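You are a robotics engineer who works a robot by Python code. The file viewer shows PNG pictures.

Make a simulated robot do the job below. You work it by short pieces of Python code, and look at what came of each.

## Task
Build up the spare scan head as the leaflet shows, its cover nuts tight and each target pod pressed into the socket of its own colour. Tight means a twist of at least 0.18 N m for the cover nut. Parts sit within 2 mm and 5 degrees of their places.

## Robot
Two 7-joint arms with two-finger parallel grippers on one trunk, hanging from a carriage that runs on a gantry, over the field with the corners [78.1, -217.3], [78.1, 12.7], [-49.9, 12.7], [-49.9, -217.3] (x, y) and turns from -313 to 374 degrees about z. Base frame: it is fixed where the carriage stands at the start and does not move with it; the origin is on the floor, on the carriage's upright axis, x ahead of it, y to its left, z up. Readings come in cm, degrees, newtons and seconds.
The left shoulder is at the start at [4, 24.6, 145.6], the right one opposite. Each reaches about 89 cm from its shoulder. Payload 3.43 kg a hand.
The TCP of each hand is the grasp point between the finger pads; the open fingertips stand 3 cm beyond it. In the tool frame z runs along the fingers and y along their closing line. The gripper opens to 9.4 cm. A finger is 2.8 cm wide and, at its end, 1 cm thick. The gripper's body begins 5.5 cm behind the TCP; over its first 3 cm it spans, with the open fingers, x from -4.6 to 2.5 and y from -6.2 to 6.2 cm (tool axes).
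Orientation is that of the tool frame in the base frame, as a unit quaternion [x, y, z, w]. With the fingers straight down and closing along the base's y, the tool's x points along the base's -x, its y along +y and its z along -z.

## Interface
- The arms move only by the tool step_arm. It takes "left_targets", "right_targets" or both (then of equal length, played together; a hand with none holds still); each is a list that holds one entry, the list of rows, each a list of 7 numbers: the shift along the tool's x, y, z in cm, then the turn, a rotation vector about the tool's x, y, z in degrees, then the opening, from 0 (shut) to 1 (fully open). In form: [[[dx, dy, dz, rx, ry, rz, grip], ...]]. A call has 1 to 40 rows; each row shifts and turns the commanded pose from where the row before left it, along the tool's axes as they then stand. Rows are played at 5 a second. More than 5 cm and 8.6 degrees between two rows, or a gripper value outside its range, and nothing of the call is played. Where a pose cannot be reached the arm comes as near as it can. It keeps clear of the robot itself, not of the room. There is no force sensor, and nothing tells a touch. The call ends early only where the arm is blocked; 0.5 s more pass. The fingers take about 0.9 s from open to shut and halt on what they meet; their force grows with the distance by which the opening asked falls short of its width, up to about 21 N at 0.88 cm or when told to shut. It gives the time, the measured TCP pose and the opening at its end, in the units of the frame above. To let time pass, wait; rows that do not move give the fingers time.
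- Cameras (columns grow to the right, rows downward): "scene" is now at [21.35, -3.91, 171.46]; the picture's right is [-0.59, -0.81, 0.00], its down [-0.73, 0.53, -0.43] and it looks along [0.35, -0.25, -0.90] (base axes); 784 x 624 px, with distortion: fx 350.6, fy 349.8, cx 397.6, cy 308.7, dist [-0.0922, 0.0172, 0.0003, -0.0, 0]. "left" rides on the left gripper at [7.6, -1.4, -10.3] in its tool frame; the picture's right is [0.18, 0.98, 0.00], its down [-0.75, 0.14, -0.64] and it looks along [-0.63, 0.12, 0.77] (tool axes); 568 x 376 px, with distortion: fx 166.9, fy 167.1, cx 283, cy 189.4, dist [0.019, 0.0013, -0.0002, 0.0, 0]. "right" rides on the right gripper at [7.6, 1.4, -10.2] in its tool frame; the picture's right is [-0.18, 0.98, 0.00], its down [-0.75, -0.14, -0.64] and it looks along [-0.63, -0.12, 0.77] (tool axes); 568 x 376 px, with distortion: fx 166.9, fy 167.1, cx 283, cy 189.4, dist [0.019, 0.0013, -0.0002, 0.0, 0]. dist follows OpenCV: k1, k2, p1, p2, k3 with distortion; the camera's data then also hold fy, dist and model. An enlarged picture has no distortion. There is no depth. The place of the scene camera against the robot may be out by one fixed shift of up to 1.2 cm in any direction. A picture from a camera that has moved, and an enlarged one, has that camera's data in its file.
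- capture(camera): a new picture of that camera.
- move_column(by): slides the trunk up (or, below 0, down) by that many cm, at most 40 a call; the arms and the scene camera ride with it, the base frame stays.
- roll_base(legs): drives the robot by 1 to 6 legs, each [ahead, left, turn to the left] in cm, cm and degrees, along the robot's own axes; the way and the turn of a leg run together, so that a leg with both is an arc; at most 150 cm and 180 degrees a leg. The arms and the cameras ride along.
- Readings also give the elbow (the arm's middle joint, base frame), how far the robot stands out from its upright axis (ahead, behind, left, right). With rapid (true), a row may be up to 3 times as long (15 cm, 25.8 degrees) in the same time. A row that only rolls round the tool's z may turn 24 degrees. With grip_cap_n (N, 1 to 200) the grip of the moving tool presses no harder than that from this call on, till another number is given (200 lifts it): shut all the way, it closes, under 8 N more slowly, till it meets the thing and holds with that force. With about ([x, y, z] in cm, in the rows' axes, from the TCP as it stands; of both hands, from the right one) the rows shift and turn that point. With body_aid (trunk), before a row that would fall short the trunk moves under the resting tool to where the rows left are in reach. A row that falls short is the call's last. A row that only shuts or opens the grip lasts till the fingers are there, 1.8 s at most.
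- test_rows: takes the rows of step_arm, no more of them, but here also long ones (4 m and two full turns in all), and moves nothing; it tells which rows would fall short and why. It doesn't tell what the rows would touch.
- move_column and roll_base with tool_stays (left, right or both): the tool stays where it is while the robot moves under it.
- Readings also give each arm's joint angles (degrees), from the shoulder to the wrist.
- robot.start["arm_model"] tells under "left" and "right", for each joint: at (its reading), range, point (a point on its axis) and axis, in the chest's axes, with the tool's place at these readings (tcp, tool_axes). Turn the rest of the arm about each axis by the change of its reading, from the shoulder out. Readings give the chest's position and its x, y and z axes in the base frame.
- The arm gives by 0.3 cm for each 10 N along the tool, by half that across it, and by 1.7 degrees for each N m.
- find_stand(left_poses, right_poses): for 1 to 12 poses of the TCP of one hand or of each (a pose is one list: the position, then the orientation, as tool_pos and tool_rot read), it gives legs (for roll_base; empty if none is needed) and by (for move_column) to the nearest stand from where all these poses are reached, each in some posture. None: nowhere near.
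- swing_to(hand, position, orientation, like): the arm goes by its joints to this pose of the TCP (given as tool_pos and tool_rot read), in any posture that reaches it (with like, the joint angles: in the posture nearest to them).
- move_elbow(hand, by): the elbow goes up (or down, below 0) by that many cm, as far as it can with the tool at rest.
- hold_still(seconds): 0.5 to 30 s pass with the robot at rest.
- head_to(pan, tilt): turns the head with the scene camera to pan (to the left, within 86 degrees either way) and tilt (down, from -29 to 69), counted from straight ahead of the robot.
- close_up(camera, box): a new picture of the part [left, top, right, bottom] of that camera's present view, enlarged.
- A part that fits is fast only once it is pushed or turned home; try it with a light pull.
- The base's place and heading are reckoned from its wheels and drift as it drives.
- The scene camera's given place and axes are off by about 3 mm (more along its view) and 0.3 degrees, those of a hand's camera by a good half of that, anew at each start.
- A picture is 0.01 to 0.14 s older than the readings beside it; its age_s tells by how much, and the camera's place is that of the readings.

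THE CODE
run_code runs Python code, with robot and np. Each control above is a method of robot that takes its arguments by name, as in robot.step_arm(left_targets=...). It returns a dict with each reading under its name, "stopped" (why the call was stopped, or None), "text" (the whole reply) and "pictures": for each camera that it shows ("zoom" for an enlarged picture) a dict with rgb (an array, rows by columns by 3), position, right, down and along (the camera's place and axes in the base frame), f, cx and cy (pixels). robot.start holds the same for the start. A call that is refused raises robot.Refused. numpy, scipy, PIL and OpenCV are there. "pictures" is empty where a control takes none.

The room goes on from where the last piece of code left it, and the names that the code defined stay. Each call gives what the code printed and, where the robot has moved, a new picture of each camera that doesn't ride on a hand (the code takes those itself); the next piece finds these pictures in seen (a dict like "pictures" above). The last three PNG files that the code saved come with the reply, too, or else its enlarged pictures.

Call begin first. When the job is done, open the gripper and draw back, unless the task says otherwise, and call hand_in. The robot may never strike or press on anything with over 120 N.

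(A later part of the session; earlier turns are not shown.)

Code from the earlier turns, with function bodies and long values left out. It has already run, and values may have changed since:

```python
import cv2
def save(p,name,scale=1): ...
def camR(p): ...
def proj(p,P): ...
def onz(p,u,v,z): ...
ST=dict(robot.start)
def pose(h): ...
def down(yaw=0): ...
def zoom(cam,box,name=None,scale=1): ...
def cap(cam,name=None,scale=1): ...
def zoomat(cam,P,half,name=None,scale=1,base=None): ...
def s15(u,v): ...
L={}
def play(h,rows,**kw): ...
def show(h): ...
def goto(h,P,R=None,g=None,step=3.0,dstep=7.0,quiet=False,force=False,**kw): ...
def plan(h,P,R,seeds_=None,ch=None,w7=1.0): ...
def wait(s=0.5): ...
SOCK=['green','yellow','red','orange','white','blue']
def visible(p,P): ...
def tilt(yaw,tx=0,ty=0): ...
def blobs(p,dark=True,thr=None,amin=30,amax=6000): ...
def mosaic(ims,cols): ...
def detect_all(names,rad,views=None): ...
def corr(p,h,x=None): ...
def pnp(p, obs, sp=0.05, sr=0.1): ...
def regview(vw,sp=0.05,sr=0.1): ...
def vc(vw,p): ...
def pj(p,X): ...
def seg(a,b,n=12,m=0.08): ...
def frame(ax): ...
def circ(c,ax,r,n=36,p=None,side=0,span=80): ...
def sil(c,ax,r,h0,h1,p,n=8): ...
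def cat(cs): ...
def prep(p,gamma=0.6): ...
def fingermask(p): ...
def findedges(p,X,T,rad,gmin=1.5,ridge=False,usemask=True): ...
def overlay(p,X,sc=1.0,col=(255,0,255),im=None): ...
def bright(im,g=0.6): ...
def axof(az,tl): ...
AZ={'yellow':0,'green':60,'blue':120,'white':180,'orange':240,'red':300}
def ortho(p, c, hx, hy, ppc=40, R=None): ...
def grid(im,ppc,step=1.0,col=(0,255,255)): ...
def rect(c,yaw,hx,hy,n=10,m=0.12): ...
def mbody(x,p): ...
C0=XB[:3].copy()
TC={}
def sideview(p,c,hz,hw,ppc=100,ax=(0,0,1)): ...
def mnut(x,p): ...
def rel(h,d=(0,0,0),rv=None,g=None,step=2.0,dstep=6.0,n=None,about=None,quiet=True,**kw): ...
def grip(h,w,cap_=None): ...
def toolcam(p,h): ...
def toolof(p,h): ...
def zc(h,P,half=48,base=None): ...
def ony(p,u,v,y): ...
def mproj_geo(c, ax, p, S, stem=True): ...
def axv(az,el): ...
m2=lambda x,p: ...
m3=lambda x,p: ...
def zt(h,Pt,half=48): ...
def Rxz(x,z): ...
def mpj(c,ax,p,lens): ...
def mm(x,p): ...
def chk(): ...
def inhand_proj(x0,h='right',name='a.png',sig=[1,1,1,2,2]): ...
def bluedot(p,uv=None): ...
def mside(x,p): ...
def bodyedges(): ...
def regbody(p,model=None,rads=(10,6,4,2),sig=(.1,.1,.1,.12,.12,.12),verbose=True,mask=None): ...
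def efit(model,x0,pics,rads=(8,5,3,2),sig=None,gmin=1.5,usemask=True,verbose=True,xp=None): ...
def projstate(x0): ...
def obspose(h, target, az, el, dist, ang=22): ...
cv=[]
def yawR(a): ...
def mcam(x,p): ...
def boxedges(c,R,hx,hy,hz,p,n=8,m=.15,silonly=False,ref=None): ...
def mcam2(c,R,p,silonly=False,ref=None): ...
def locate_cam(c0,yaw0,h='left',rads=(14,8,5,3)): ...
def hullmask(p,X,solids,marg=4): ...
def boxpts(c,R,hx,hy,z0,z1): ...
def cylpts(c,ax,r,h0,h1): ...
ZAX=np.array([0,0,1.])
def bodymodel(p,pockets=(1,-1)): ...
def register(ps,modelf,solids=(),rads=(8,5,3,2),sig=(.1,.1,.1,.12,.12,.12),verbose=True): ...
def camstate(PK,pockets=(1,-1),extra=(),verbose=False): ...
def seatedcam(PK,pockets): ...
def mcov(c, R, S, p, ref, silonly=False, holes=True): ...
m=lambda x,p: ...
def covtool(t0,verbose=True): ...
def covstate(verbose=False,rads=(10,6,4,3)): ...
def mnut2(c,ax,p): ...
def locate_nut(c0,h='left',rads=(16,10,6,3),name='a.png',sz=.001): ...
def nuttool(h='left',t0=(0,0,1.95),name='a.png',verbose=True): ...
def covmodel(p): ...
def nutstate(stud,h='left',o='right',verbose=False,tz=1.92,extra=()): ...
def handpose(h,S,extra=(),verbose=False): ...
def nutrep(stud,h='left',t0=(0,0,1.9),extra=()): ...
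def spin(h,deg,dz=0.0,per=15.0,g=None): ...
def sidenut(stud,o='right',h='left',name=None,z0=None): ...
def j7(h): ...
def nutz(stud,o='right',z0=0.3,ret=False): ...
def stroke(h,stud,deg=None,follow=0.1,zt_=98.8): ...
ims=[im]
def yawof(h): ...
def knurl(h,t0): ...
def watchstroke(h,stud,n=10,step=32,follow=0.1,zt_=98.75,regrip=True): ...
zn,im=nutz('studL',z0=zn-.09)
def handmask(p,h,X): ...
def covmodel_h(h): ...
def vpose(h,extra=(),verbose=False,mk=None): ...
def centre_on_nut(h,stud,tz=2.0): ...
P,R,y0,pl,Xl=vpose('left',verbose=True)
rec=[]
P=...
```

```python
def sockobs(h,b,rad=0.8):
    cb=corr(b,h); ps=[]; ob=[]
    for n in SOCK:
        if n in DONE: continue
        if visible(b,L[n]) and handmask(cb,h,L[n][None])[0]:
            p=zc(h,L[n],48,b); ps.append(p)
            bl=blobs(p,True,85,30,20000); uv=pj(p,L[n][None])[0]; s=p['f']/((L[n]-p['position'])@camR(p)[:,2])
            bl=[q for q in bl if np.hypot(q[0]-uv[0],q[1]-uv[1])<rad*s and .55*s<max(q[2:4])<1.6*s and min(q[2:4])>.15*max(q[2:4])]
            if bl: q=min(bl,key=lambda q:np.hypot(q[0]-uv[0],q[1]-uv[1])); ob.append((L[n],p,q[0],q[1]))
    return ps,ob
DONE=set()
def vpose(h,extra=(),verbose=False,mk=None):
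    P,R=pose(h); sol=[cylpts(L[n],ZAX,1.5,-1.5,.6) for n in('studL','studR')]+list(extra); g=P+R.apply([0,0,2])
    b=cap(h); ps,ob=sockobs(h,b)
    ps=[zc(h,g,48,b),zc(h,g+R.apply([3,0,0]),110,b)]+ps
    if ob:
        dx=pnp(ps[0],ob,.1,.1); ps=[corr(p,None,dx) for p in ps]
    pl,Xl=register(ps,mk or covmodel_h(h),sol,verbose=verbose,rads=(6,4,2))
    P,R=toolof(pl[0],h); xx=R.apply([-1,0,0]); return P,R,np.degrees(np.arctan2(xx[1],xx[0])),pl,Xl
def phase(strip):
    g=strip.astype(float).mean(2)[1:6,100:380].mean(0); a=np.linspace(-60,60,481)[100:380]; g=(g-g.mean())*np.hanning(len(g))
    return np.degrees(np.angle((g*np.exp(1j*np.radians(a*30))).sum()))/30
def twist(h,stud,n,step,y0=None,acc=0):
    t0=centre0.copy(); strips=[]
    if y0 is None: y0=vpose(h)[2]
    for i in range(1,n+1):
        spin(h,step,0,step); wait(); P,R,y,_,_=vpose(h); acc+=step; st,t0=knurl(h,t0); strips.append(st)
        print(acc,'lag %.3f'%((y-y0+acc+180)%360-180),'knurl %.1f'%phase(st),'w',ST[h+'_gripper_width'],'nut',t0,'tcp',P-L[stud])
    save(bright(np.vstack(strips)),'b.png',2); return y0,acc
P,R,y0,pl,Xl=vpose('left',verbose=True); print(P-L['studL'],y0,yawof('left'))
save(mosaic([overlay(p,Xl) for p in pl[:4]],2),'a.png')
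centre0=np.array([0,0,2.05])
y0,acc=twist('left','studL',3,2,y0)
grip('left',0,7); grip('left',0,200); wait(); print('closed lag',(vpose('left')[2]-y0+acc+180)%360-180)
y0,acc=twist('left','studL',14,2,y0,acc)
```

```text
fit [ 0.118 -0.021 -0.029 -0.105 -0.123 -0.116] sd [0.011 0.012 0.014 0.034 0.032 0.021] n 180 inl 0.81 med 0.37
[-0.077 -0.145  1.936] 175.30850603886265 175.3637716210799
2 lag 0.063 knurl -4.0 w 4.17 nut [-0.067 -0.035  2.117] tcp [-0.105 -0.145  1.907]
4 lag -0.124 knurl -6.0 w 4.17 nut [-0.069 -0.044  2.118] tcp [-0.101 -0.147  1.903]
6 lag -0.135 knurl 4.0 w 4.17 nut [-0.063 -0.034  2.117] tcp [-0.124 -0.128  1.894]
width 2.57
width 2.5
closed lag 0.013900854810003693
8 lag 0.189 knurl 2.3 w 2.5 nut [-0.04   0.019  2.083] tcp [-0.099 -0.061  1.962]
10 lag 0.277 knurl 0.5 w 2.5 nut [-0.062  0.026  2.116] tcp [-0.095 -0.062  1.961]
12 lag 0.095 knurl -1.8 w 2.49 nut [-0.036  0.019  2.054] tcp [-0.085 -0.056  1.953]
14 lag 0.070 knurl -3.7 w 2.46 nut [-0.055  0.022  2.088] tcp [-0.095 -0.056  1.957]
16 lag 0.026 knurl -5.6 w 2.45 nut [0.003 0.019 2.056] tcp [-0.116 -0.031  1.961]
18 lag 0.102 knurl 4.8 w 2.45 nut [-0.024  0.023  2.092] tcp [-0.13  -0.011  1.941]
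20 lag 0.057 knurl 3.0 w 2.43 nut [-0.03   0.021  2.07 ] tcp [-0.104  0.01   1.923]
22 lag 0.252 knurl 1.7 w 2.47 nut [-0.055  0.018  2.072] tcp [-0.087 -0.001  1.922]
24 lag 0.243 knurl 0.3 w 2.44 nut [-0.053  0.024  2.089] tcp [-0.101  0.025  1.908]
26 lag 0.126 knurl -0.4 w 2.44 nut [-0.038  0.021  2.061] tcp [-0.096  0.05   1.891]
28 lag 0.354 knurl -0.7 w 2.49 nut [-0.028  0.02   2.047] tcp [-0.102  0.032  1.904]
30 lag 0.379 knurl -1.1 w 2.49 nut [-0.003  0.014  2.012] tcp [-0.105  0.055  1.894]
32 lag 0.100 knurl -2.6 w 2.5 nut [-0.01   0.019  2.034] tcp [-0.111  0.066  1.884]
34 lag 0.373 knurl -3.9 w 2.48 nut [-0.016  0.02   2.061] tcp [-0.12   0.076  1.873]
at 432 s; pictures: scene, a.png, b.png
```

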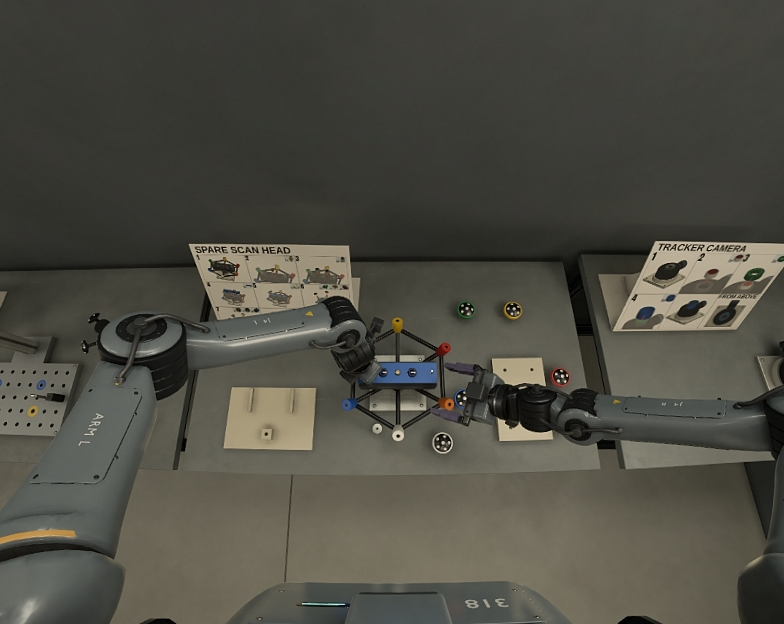

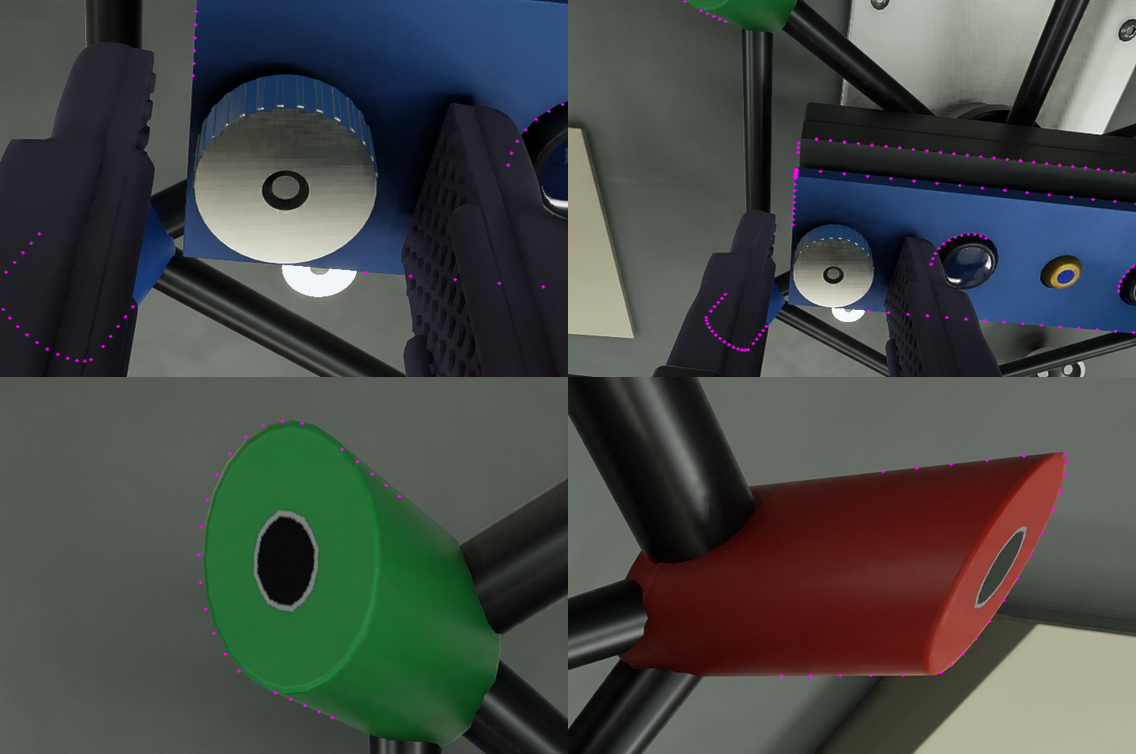

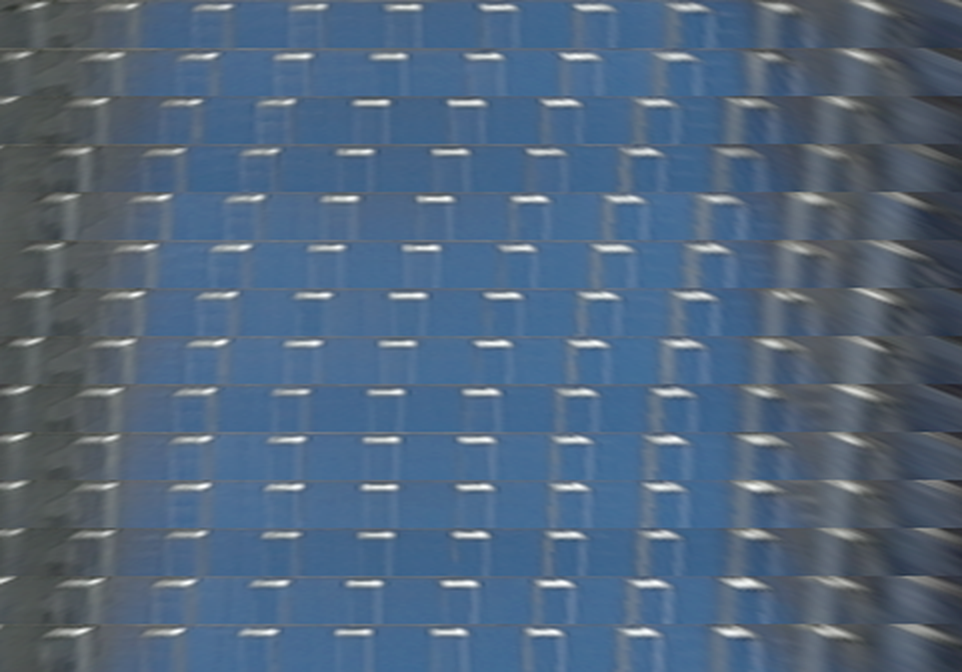

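```python
def snap(h,boxes): return [corr(zoom(h,b),h) for b in boxes]
def boxes_for(h):
    b=cap(h); cb=corr(b,h); P,R=pose(h); out=[]
    def bx(Pt,half):
        u,v=proj(b,Pt); hh=half*376/568; u=np.clip(u,half,568-half); v=np.clip(v,hh,376-hh); return [u-half,v-hh,u+half,v+hh]
    out=[bx(P+R.apply([0,0,2]),48),bx(P+R.apply([3,0,2]),110)]
    out+=[bx(L[n],48) for n in SOCK if visible(b,L[n]) and handmask(cb,h,L[n][None])[0]]
    return out
def diffpose(h,A,B,cam):
    # A,B: pictures with the same boxes; cam: registered camera for A
    def setc(p):
        q=dict(p); q.pop('_R',None)
        for k in('position','right','down','along'): q[k]=cam[k]
        return q
    X,T=covmodel_h(h)(cam); cs=[(X,T)]+[circ(L[n],axof(AZ[n],30),.41,24) for n in SOCK if handmask(cam,h,L[n][None])[0]]; X,T=cat(cs)
    k=hullmask(cam,X,[cylpts(L[n],ZAX,1.6,-1.5,.6) for n in('studL','studR')])&(((X-cam['position'])@camR(cam)[:,2])>3); X,T=X[k],T[k]
    Pt,Rt=toolof(cam,h); rows=[];rhs=[]
    for a,b in zip(A,B):
        a,b=setc(a),setc(b); ua,n,oa=findedges(a,X,T,4,3); ub,_,ob=findedges(b,X,T,9,3); k=oa&ob
        if not k.any(): continue
        J=[]
        for j in range(6):
            e=np.zeros(6); e[j]=1e-3; Y=X[k]-e[:3]-np.cross(np.radians(e[3:]),X[k]-Pt); J.append(((pj(a,Y)-pj(a,X[k]))*n[k]).sum(1)/1e-3)
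        rows.append(np.array(J).T); rhs.append(((ub-ua)*n).sum(1)[k])
    J=np.vstack(rows); y=np.concatenate(rhs); w=np.ones(len(y))
    for c_ in(3,2,1,.6,.4,.3,.3,.3):
        x=np.linalg.lstsq(J*w[:,None],y*w,rcond=None)[0]; r=y-J@x; w=1/np.sqrt(1+(r/c_)**4)
    sd=np.sqrt(np.diag(np.linalg.inv((J*w[:,None]).T@(J*w[:,None]))))*.2
    return x,sd,(np.abs(r)<.5).mean(),len(y)
def springback(h):
    cam=vpose(h)[3][0]; bs=boxes_for(h); A=snap(h,bs); w=ST[h+'_gripper_width']
    play(h,[[0,0,0,0,0,0,3.3/9.4]]); wait(); B=snap(h,bs); x,sd,inl,n=diffpose(h,A,B,cam)
    print('spring-back yaw %.3f (sd %.3f) -> %.2f Nm'%(x[5],sd[5],-x[5]/1.7),'other',x[:5],'inl %.2f n %d'%(inl,n),'w',w); return -x[5]/1.7
spin('left',-0,0,2) if 0 else None
springback('left')
grip('left',4.2); spin('left',-120,0,20); wait(); show('left'); centre_on_nut('left','studL')
grip('left',0,200); spin('left',90,0.03,4); wait(); show('left'); springback('left')
for i in range(4):
    play('left',[[0,0,0,0,0,0,0]]); spin('left',7,0,2); wait(); springback('left')
```

```text
spring-back yaw -0.370 (sd 0.007) -> 0.22 Nm other [-0.077 -0.05   0.034 -0.997 -0.165] inl 0.34 n 313 w 2.48
width 4.17
left [ 72.38 -64.99  98.55] rot vs down [ -0.26   0.26 -98.76] w 4.17 q [41.5, 20.4, -76.8, 77.9, -70.9, -41.5, 36.2] t 436.2
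nut in tool [-0.086  0.163  2.011]
nut in tool [-0.005 -0.06   2.024]
nut in tool [-0.008 -0.051  2.016]
width 2.51
left [ 72.47 -64.84  98.57] rot vs down [  0.688  -0.172 171.395] w 2.48 q [55.0, 19.5, -98.7, 79.7, -63.0, -28.2, -42.5] t 444.5
spring-back yaw -0.022 (sd 0.005) -> 0.01 Nm other [ 0.017 -0.142  0.057 -0.301  0.019] inl 0.73 n 139 w 2.48
spring-back yaw -0.041 (sd 0.005) -> 0.02 Nm other [ 0.099 -0.203  0.089 -0.003  0.028] inl 0.60 n 176 w 2.43
spring-back yaw -0.059 (sd 0.003) -> 0.03 Nm other [-0.02  -0.156 -0.002 -0.016  0.023] inl 0.74 n 207 w 2.47
spring-back yaw -0.512 (sd 0.004) -> 0.30 Nm other [-0.004 -0.146  0.009 -0.49   0.026] inl 0.69 n 198 w 2.51
spring-back yaw -0.003 (sd 0.003) -> 0.00 Nm other [-0.001 -0.21   0.001  0.028  0.035] inl 0.55 n 336 w 2.5
at 461 s; pictures: scene, 1727_zoom.png, 1728_zoom.png, 1729_zoom.png
```

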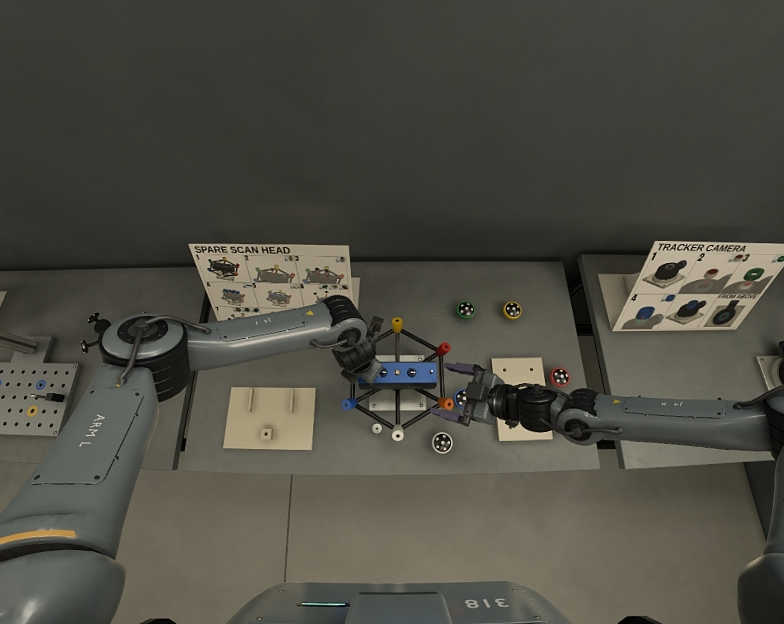

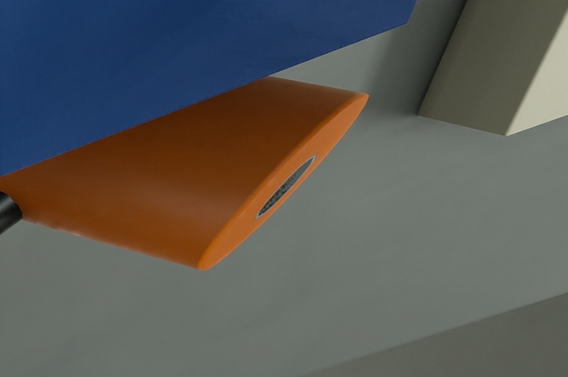

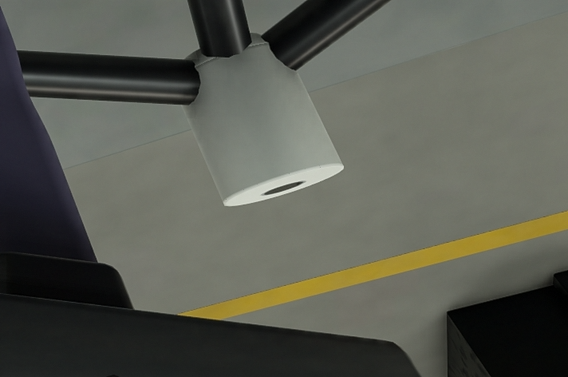

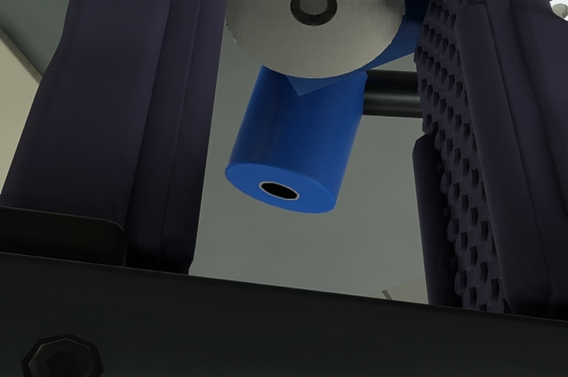

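```python
grip('left',4.2); spin('left',-30,0,15); wait()
centre_on_nut('left','studL',2.35)
grip('left',0,200); wait()
def nt(t0):
    z=toolcam(zt('left',t0),'left'); m=lambda x,p: mnut2(x[:3],np.array([0,0,-1.]),p)
    x=efit(m,t0,[z],rads=(14,8,5,3),sig=[1,1,1],verbose=False); return x,pj(z,x[None])[0]
t1,_=nt(np.array([0,0,2.35])); z1=pose('left')[0][2]; print(t1,z1); t=t1
def along_fixed_x(t,x0): c=TC['left'][0]; return c+(t-c)*(x0-c[0])/(t[0]-c[0])
for i in range(1,9):
    rel('left',[0,0,-0.2],n=1); wait(); t,_=nt(t); s=t1[2]-along_fixed_x(t,t1[0])[2]
    print('cmd %.1f'%(.2*i),'moved(read) %.2f'%(z1-pose('left')[0][2]),'slip %.3f'%s,t,'force ~%.1f N'%((.2*i-(z1-pose('left')[0][2]))/.03))
    if s>0.25: break
rel('left',[0,0,0.2*i-s],n=2); grip('left',4.2); show('left')
```

```text
width 4.19
nut in tool [-0.048 -0.159  2.006]
nut in tool [-0.061  0.022  2.37 ]
nut in tool [-0.059  0.018  2.372]
width 2.51
[-0.079  0.021  2.372] 98.92
cmd 0.2 moved(read) 0.00 slip -0.003 [-0.077  0.02   2.372] force ~6.7 N
cmd 0.4 moved(read) 0.00 slip 0.002 [-0.087  0.022  2.382] force ~13.3 N
cmd 0.6 moved(read) 0.26 slip 0.291 [-0.114  0.022  2.136] force ~11.3 N
width 4.19
left [ 72.52 -64.87  98.61] rot vs down [  0.521  -0.    173.347] w 4.19 q [54.3, 20.0, -97.8, 80.1, -62.9, -28.9, -41.3] t 471.2
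at 471 s; pictures: scene, 1751_zoom.png, 1755_zoom.png, 1759_zoom.png
```

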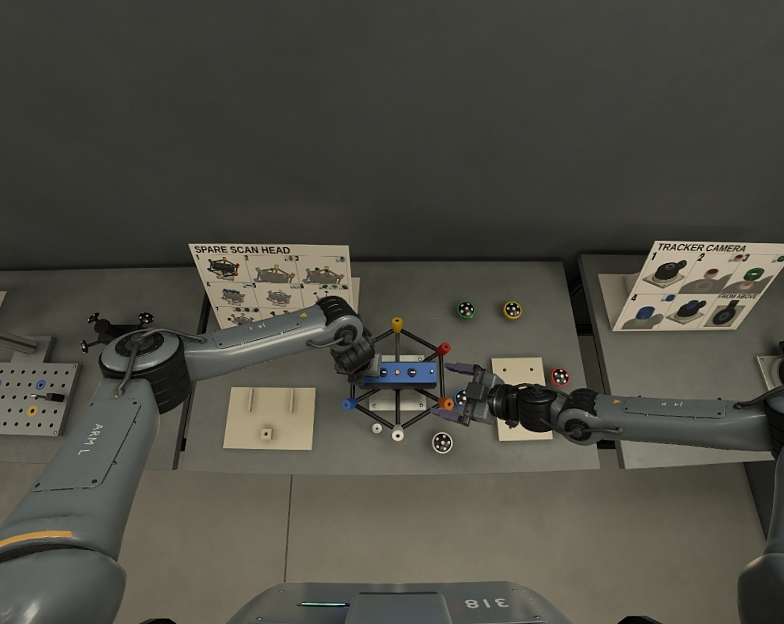

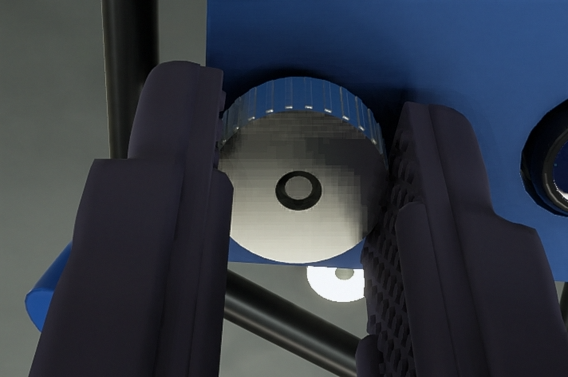

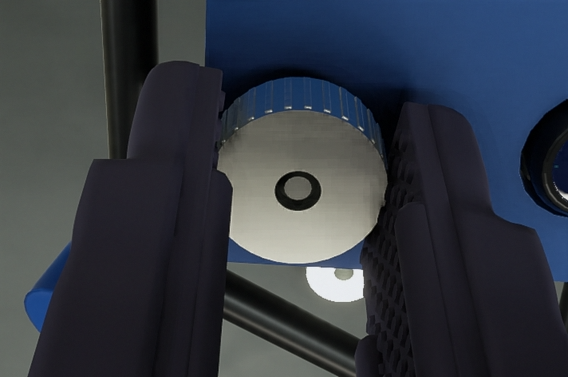

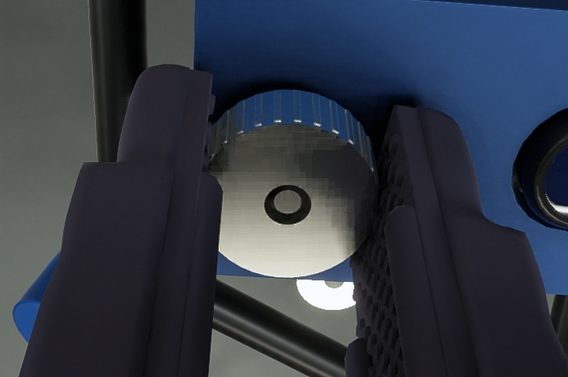

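```python
def edgeres(h,X,T):
    P,R,y,pl,_=vpose(h); cam=pl[0]; out={}
    k0=handmask(cam,h,X)&hullmask(cam,X,[cylpts(L[n],ZAX,1.6,-1.5,.6) for n in('studL','studR')])&(((X-cam['position'])@camR(cam)[:,2])>3)
    r=np.full(len(X),np.nan); J=np.zeros((len(X),6)); f=np.zeros(len(X))
    for p in pl:
        u,n,ok=findedges(p,X,T,6,3); ok&=k0&(p['f']>f)
        res=((u-pj(p,X))*n).sum(1)/p['f']*1000; Jp=[]
        for j in range(6):
            e=np.zeros(6); e[j]=1e-3; Y=X-e[:3]-np.cross(np.radians(e[3:]),X-P); Jp.append(((pj(p,Y)-pj(p,X))*n).sum(1)/1e-3/p['f']*1000)
        r[ok]=res[ok]; J[ok]=np.array(Jp).T[ok]; f[ok]=p['f']
    return dict(P=P,y=y,r=r,J=J,f=f,cam=cam)
def dyaw(a,b):
    k=~np.isnan(a['r'])&~np.isnan(b['r']); J=b['J'][k]; y=(b['r']-a['r'])[k]; w0=np.minimum(a['f'],b['f'])[k]/1000; w=w0.copy()
    for c_ in(4,3,2,1,.6,.5,.4,.4):
        x=np.linalg.lstsq(J*w[:,None],y*w,rcond=None)[0]; r=(y-J@x)*w0; w=w0/np.sqrt(1+(r/c_)**4)
    return (b['y']-a['y']+180)%360-180+x[5],(np.abs(r)<.5).mean()
def lagrun(h,stud,nclosed=14,step=3,nfree=3,capn=200):
    spin(h,step,0,step); wait()
    cam=vpose(h)[3][0]; X,T=cat([covmodel(cam)]+[circ(L[n],axof(AZ[n],30),.41,24) for n in SOCK])
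    a=edgeres(h,X,T); lag=0; t0=np.array([0,0,2.05]); st,t0=knurl(h,t0); ph=phase(st); nutrot=0; out=[]
    for act in ['f']*nfree+['close']+['c']*nclosed+['open']+['f']*nfree:
        s=0
        if act=='close': play(h,[[0,0,0,0,0,0,0]],grip_cap_n=capn)
        elif act=='open': play(h,[[0,0,0,0,0,0,3.4/9.4]],grip_cap_n=200)
        else: spin(h,step,0,step); s=step
        wait(); b=edgeres(h,X,T); d,inl=dyaw(a,b); lag+=d+s; a=b
        st,t0=knurl(h,t0); p2=phase(st); nutrot+=((p2-ph-d)+6)%12-6; ph=p2
        print(act,'lag %.3f'%lag,'inl %.2f'%inl,'nut turned %.1f'%nutrot,'w',ST[h+'_gripper_width'],'nut',t0.round(2)); out.append((act,lag))
    return out
spin('left',-25,0,15); wait(); spin('left',6,0,3); wait()
centre_on_nut('left','studL',2.05)
out=lagrun('left','studL')
save(cap('left'),'a.png')
```

```text
nut in tool [0.037 0.078 1.972]
nut in tool [-0.045 -0.038  1.966]
f lag -0.070 inl 0.87 nut turned 0.0 w 4.19 nut [-0.05 -0.04  2.15]
f lag -0.050 inl 0.87 nut turned 0.0 w 4.19 nut [-0.05 -0.13  2.07]
f lag 0.237 inl 0.87 nut turned 0.1 w 4.19 nut [-0.13 -0.04  2.07]
close lag 0.247 inl 0.98 nut turned 0.1 w 2.5 nut [-0.14  0.02  2.07]
c lag 0.425 inl 0.93 nut turned 0.2 w 2.48 nut [-0.14  0.02  2.07]
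c lag 0.272 inl 0.94 nut turned 0.3 w 2.48 nut [-0.12  0.03  2.09]
c lag 0.402 inl 0.87 nut turned 0.4 w 2.51 nut [-0.1   0.02  2.08]
c lag 0.102 inl 0.77 nut turned 0.5 w 2.49 nut [-0.16  0.02  2.07]
c lag 0.230 inl 0.85 nut turned 0.4 w 2.43 nut [-0.17  0.02  2.09]
c lag 0.294 inl 0.85 nut turned 0.9 w 2.43 nut [-0.11  0.02  2.08]
c lag 0.339 inl 0.85 nut turned 1.3 w 2.43 nut [-0.06  0.02  2.07]
c lag 0.367 inl 0.84 nut turned 1.9 w 2.46 nut [-0.05  0.03  2.12]
c lag 0.527 inl 0.95 nut turned 2.5 w 2.46 nut [-0.05  0.02  2.11]
c lag 0.165 inl 0.96 nut turned 2.8 w 2.46 nut [-0.03  0.01  2.07]
c lag 0.290 inl 0.96 nut turned 3.2 w 2.49 nut [-0.06  0.02  2.1 ]
c lag 0.414 inl 0.94 nut turned 3.4 w 2.5 nut [-0.12  0.02  2.12]
c lag 0.243 inl 0.93 nut turned 3.3 w 2.5 nut [-0.14  0.02  2.1 ]
c lag 0.351 inl 0.94 nut turned 3.4 w 2.47 nut [-0.11  0.02  2.1 ]
open lag 0.125 inl 0.98 nut turned 3.5 w 3.4 nut [-0.09 -0.13  2.09]
f lag 0.117 inl 0.97 nut turned 3.5 w 3.4 nut [-0.16 -0.04  2.08]
f lag 0.122 inl 0.95 nut turned 3.6 w 3.4 nut [-0.17 -0.04  2.08]
f lag 0.117 inl 0.94 nut turned 3.6 w 3.4 nut [-0.09 -0.12  2.06]
at 500 s; pictures: scene, a.png
```

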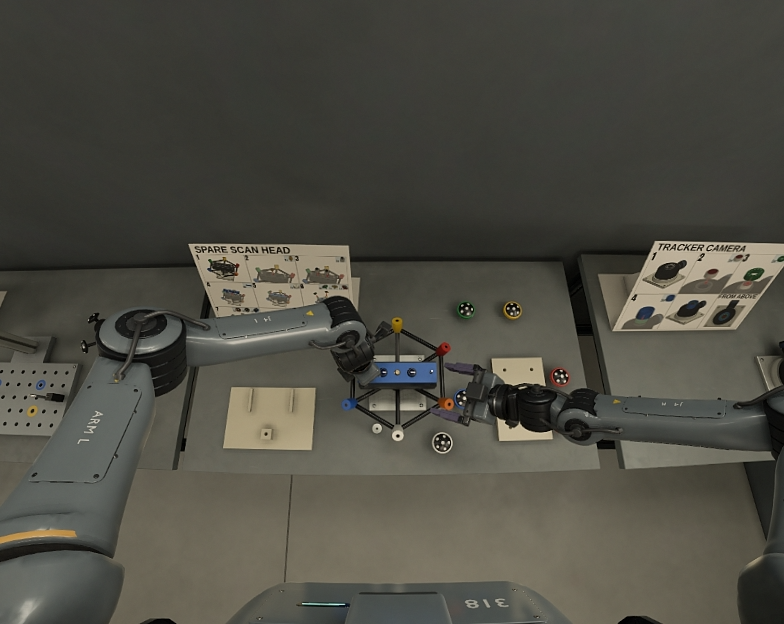

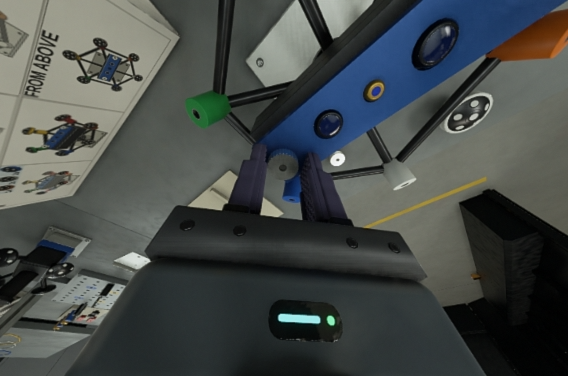

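```python
def slipstroke(h,stud,seg=30,per=15,tz=2.0,capn=200,nmax=11,**kw):
    grip(h,4.2,200); spin(h,-(145-j7(h))/0.97,0,20); wait(); spin(h,4,0,4); wait(); centre_on_nut(h,stud,tz)
    play(h,[[0,0,0,0,0,0,0]],grip_cap_n=capn); wait()
    st,t0=knurl(h,np.array([0,0,tz])); ph=phase(st); out=[]; ws=[]
    while j7(h)-seg>-165 and len(out)<nmax:
        n=int(np.ceil(seg/per)); play(h,[[0,0,0,0,0,seg/n,0]]*n,**kw); wait(); st,t0=knurl(h,t0); p2=phase(st)
        out.append(round(((p2-ph+seg)+2)%12-2,1)); ph=p2; ws.append(t0.round(2).tolist())
    print('nut turned per segment',out,'sum',round(sum(out),1)); print(ws[::3]); return out
o=slipstroke('left','studL')
o=slipstroke('left','studL')
grip('left',4.2); zn,im=nutz('studL',z0=zn); save(im,'a.png')
```

```text
width 4.2
nut in tool [-0.25   0.005  2.008]
nut in tool [-0.045  0.102  2.023]
nut in tool [ 0.063 -0.006  2.012]
nut turned per segment [np.float64(0.5), np.float64(-0.2), np.float64(0.8), np.float64(-0.2), np.float64(0.7), np.float64(0.7), np.float64(0.4), np.float64(0.1), np.float64(0.4), np.float64(0.7)] sum 3.9
[[0.03, 0.01, 2.03], [-0.23, 0.02, 1.98], [-0.36, 0.03, 2.09], [-0.06, 0.03, 2.02]]
width 4.19
nut in tool [-0.098  0.042  1.951]
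nut in tool [-0.011  0.024  2.056]
nut turned per segment [np.float64(0.1), np.float64(0.1), np.float64(0.5), np.float64(0.1), np.float64(0.7), np.float64(0.1), np.float64(0.3), np.float64(0.2), np.float64(-0.0), np.float64(0.4)] sum 2.5
[[-0.01, 0.02, 2.04], [-0.31, 0.02, 2.1], [-0.34, 0.02, 2.14], [0.08, 0.02, 2.08]]
width 4.19
nut top above cover 1.48 [-0.009  0.003  0.035]
at 547 s; pictures: scene, a.png
```

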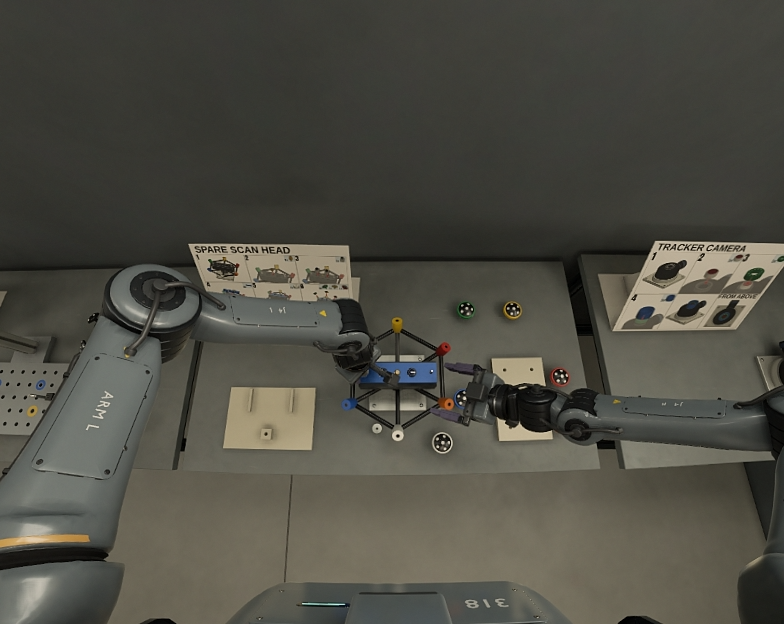

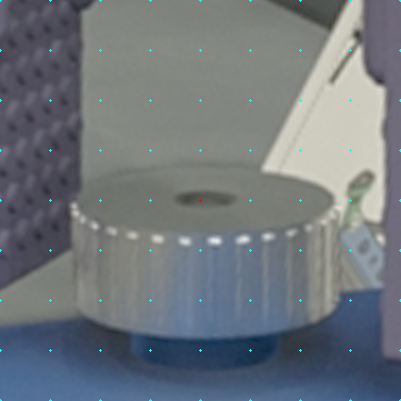

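```python
rel('left',[0,0,7],step=2)
spin('left',-260,0,20); wait(); show('left')
goto('left',[54,-60,104],down(-30),step=3)
cn=np.array([59.5,-67.7,81.4])
Rn=tilt(-30,0,-30)
print(plan('left',cn-Rn.apply([0.8,0,2.3]),Rn,[ST['left_joint angles']]))
goto('left',cn-Rn.apply([0.5,0,11]),Rn,g=4.4/9.4); wait()
cn,t,R=locate_nut(cn,rads=(30,20,12,6,3),sz=.1)
cap('left','b.png',1.5)
```

```text
left [ 72.7  -64.77 105.65] rot vs down [ -0.356   0.    -52.976] w 4.19 q [60.6, 23.2, -95.4, 91.5, -72.6, -27.0, 102.7] t 551.5
err [-0.09 -0.11  0.06] [-0.081  0.14   0.344] q [50.0, 34.2, -105.0, 118.9, -71.0, -46.7, 141.4] w 4.19
[(array([ 10.,  24., -89.,  73.,  18., -33.,  48.]), 47, array([ 43., -38., 125.]))]
err [-0.002  0.027 -0.206] [0.355 0.05  0.106] q [40.6, 25.5, -135.8, 94.8, 27.8, -52.5, 79.3] w 4.39
fit [ 59.34  -67.252  81.202] sd [0.06  0.028 0.062] n 33 inl 0.7 med 0.57
in tool [ 0.931  0.07  10.801]
at 555 s; pictures: scene, a.png, b.png
```

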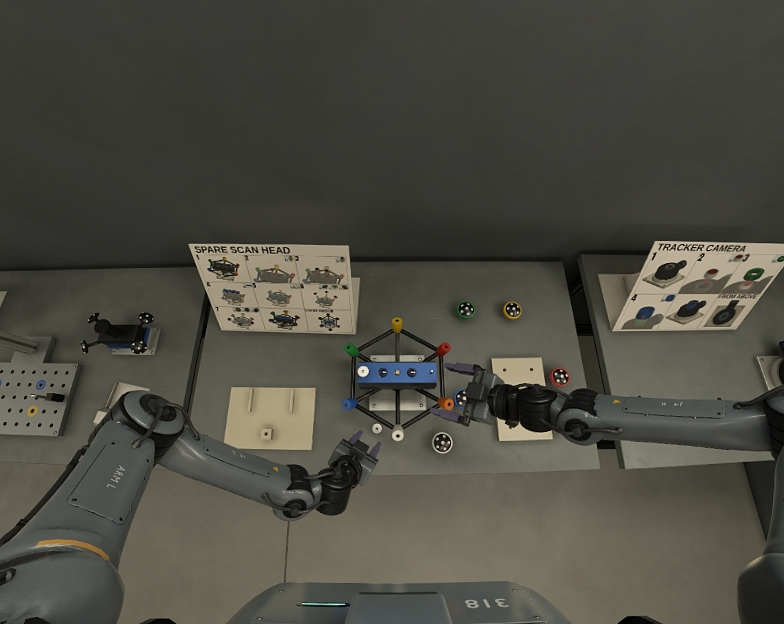

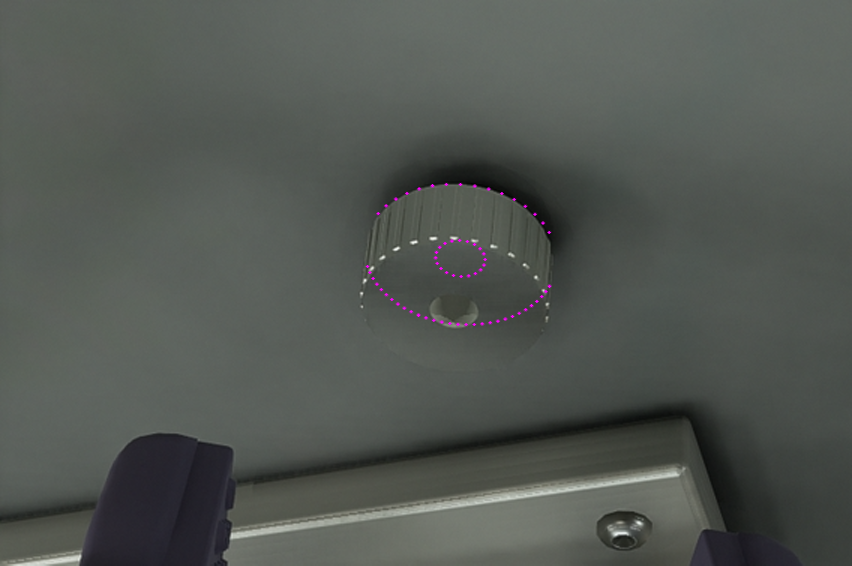

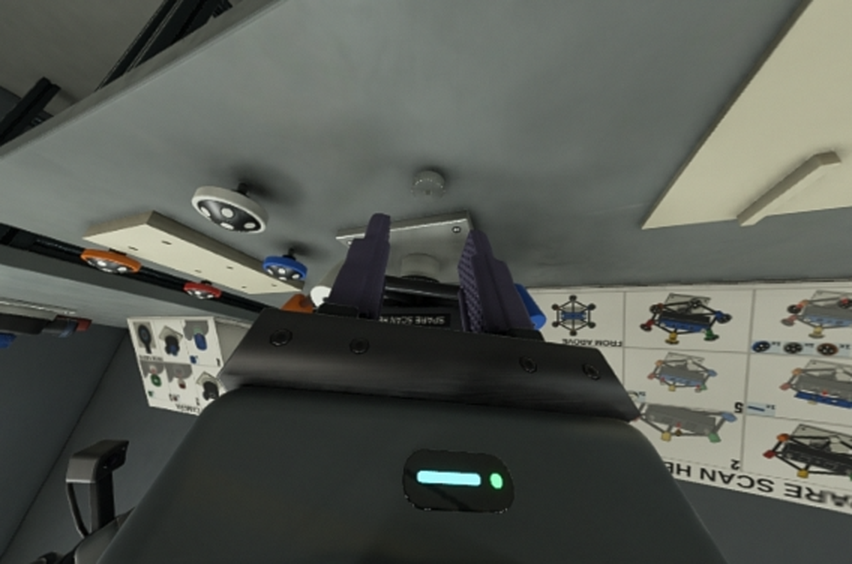

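```python
z=zc('left',np.array([59.5,-67.7,81.4])); cn=onz(z,*s15(454,311),81.42); print(cn)
for v in cv:
    if 'nut2' in v['z']: save(v['z']['nut2'],'c.png')
cn,t,R=locate_nut(cn,rads=(5,3),sz=.05)
rel('left',R.apply(t-[0.44,0,2.17+2.5]),step=1.5); wait()
cn,t,R=locate_nut(cn,rads=(10,6,3),sz=.05); show('left')
zoomat('scene',[59,-67,86],66,'b.png')
```

```text
[ 60.075 -67.586  81.42 ]
fit [ 60.06  -67.592  81.419] sd [0.044 0.019 0.041] n 46 inl 0.87 med 0.34
in tool [ 0.135  0.135 11.01 ]
fit [ 59.948 -67.752  81.375] sd [0.035 0.016 0.025] n 63 inl 0.89 med 0.26
in tool [ 0.458 -0.075  4.777]
left [ 58.23 -66.7   85.85] rot vs down [ -7.503 -29.309 -29.309] w 4.39 q [32.0, 23.0, -123.3, 79.8, 20.4, -43.1, 77.4] t 557.4
at 557 s; pictures: scene, c.png, a.png, b.png
```

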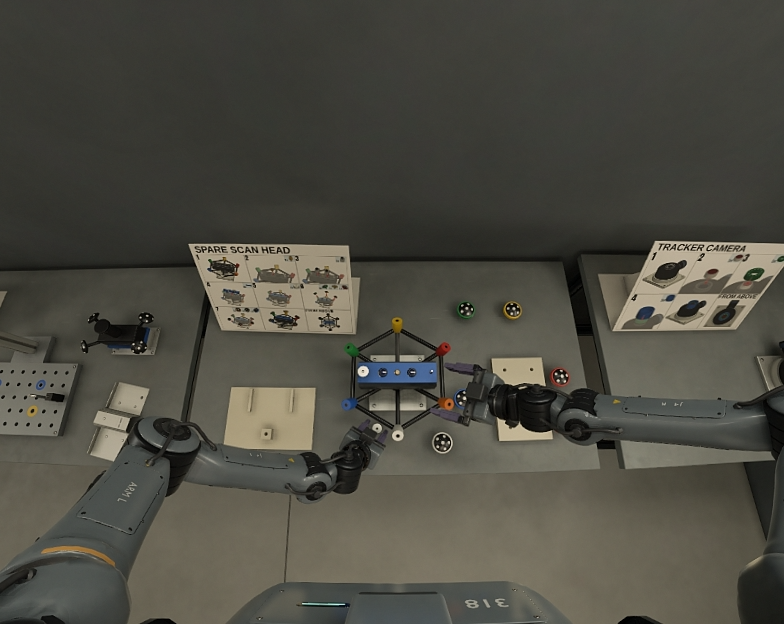

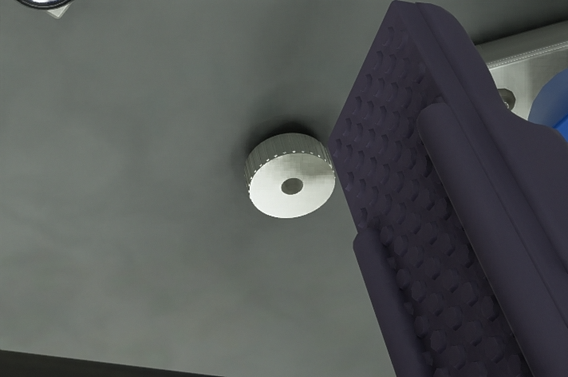

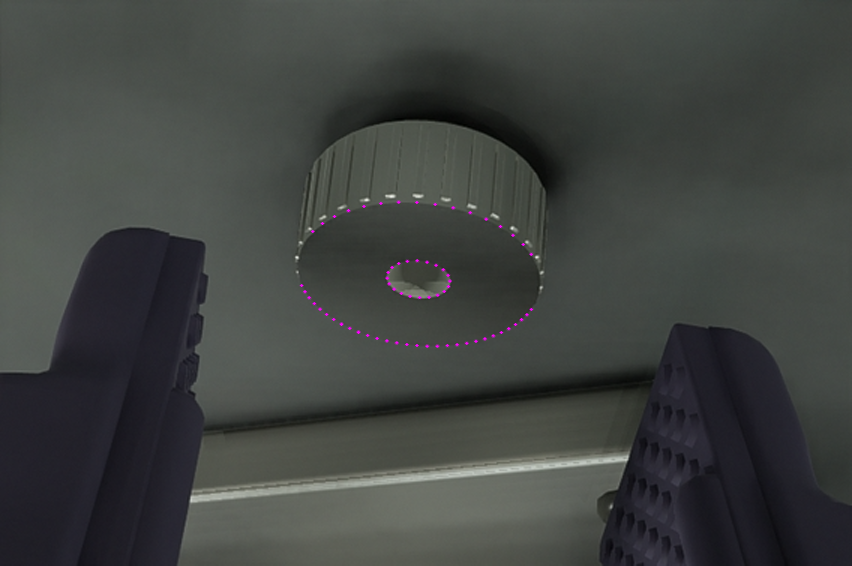

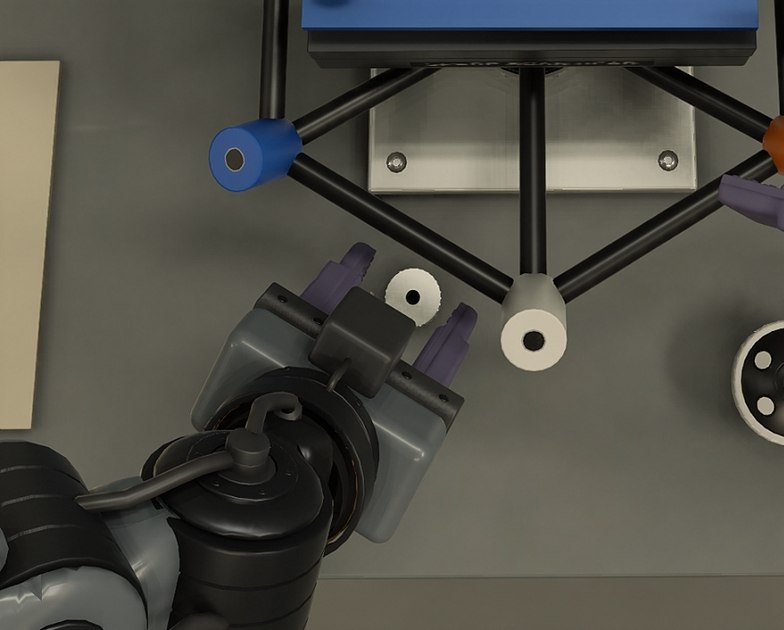

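```python
rel('left',R.apply(t-[0.44,0,2.17]),step=.7); wait()
cn,t,R=locate_nut(cn,rads=(10,6,3),sz=.05); show('left')
assert abs(t[1])<.4 and abs(t[2]-2.17)<.3
grip('left',0,7); grip('left',0,200)
rel('left',[0,0,0.8],step=.4); rel('left',[-4,3,0],step=1.5); rel('left',[-1,6,0],step=1.5); rel('left',[0,0,-0.75],step=.25); wait(); show('left')
grip('left',4.4); cn=cn+[-5,9,0]
rel('left',R.apply([0,0,-5]),step=1.5); wait()
cn,t,R=locate_nut(cn,rads=(10,6,3),sz=.05)
```

```text
fit [ 60.108 -67.876  81.305] sd [0.029 0.013 0.018] n 66 inl 0.97 med 0.23
in tool [ 0.441 -0.038  2.186]
left [ 59.32 -67.33  83.57] rot vs down [ -7.503 -29.309 -29.309] w 4.39 q [30.0, 19.9, -121.3, 72.4, 18.2, -39.4, 78.9] t 559.1
width 2.55
width 2.48
left [ 54.33 -58.36  83.58] rot vs down [ -7.503 -29.309 -29.309] w 2.48 q [25.5, 31.7, -122.9, 78.6, 29.4, -34.5, 70.0] t 566.4
width 4.37
fit [ 55.057 -58.721  81.293] sd [0.04  0.017 0.033] n 55 inl 0.85 med 0.24
in tool [0.501 0.039 7.358]
at 569 s; pictures: scene, a.png
```

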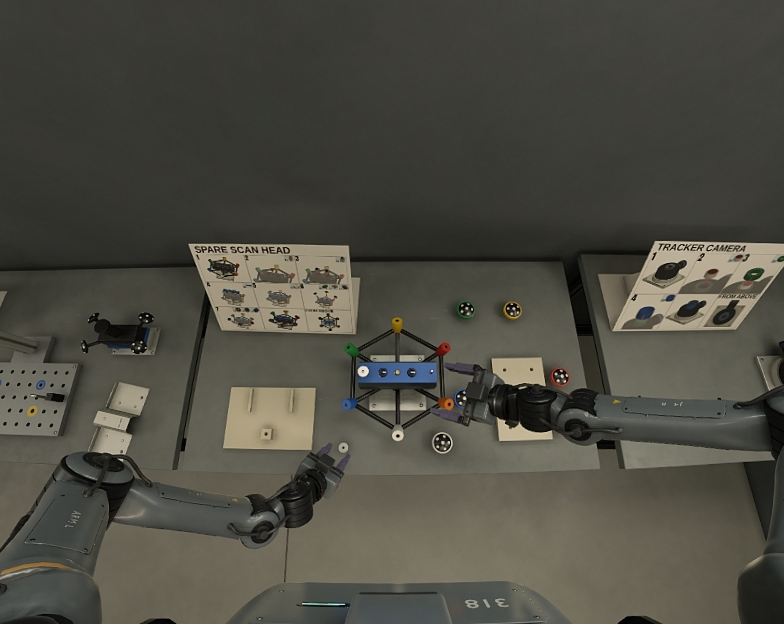

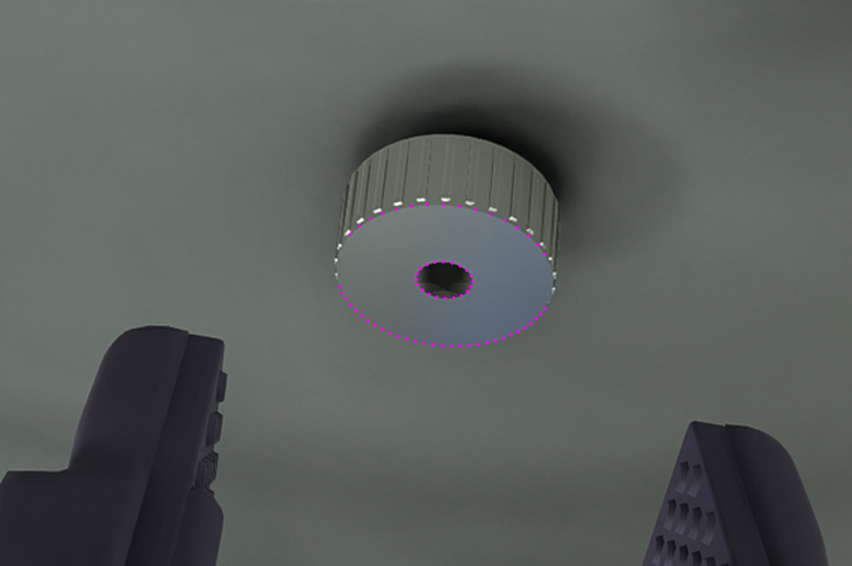

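```python
goto('left',[55,-54,100],down(-60))
for h,yaws in(('left',(0,-90,-180,-300)),('right',(330,270,180,90,10))):
    for yw in yaws: print(h,yw,plan(h,[*L['studR'][:2],98.8],down(yw),[[60,15,-105,80,-60,-20,150+0.93*yw if h=='left' else 165-.93*yw]]))
print(plan('right',[55.06,-58.7,83.3],down(30)))
print(plan('right',[55.06,-58.7,100],down(30)))
```

```text
err [ 0.04 -0.1  -0.02] [-0.256  0.015 -0.257] q [45.8, 45.9, -105.0, 114.7, -54.0, -46.0, 87.2] w 4.37
left 0 [(array([ 29.,  -8., -52.,  55., -59., -69., 108.]), 15, array([ 55., -56., 129.]))]
left -90 [(array([ 52.,  -8., -95.,  52., -66., -29.,  56.]), 15, array([ 64., -57., 136.]))]
left -180 [(array([ 52.,  -8., -95.,  52., -66., -29., -34.]), 15, array([ 64., -57., 136.]))]
left -300 [(array([  60.,  -11., -112.,   55.,  -61.,  -15., -143.]), 12, array([ 65., -58., 140.]))]
right 330 [(array([  75.,    9., -133.,   84.,  -44.,  -10., -164.]), 8, array([  70., -101.,  146.]))]
right 270 [(array([  62.,   18., -110.,   81.,  -57.,  -22., -118.]), 27, array([  66., -105.,  140.]))]
right 180 [(array([  61.,   18., -108.,   81.,  -58.,  -23.,  -29.]), 26, array([  66., -106.,  140.]))]
right 90 [(array([  61.,   18., -108.,   81.,  -58.,  -23.,   61.]), 26, array([  66., -106.,  140.]))]
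right 10 [(array([  56.,   20., -100.,   80.,  -62.,  -28.,  136.]), 22, array([  65., -106.,  138.]))]
[(array([ 12., -20., -69.,  29.,  -7., -52.,  46.]), 3, array([ 45., -83., 127.]))]
[(array([  4.,  -6., -63.,  80., -22., -88.,  55.]), 17, array([ 41., -91., 124.])), (array([ 33., -11., -87.,  68., -77., -57., 130.]), 7, array([ 55., -88., 129.]))]
at 571 s; pictures: scene
```

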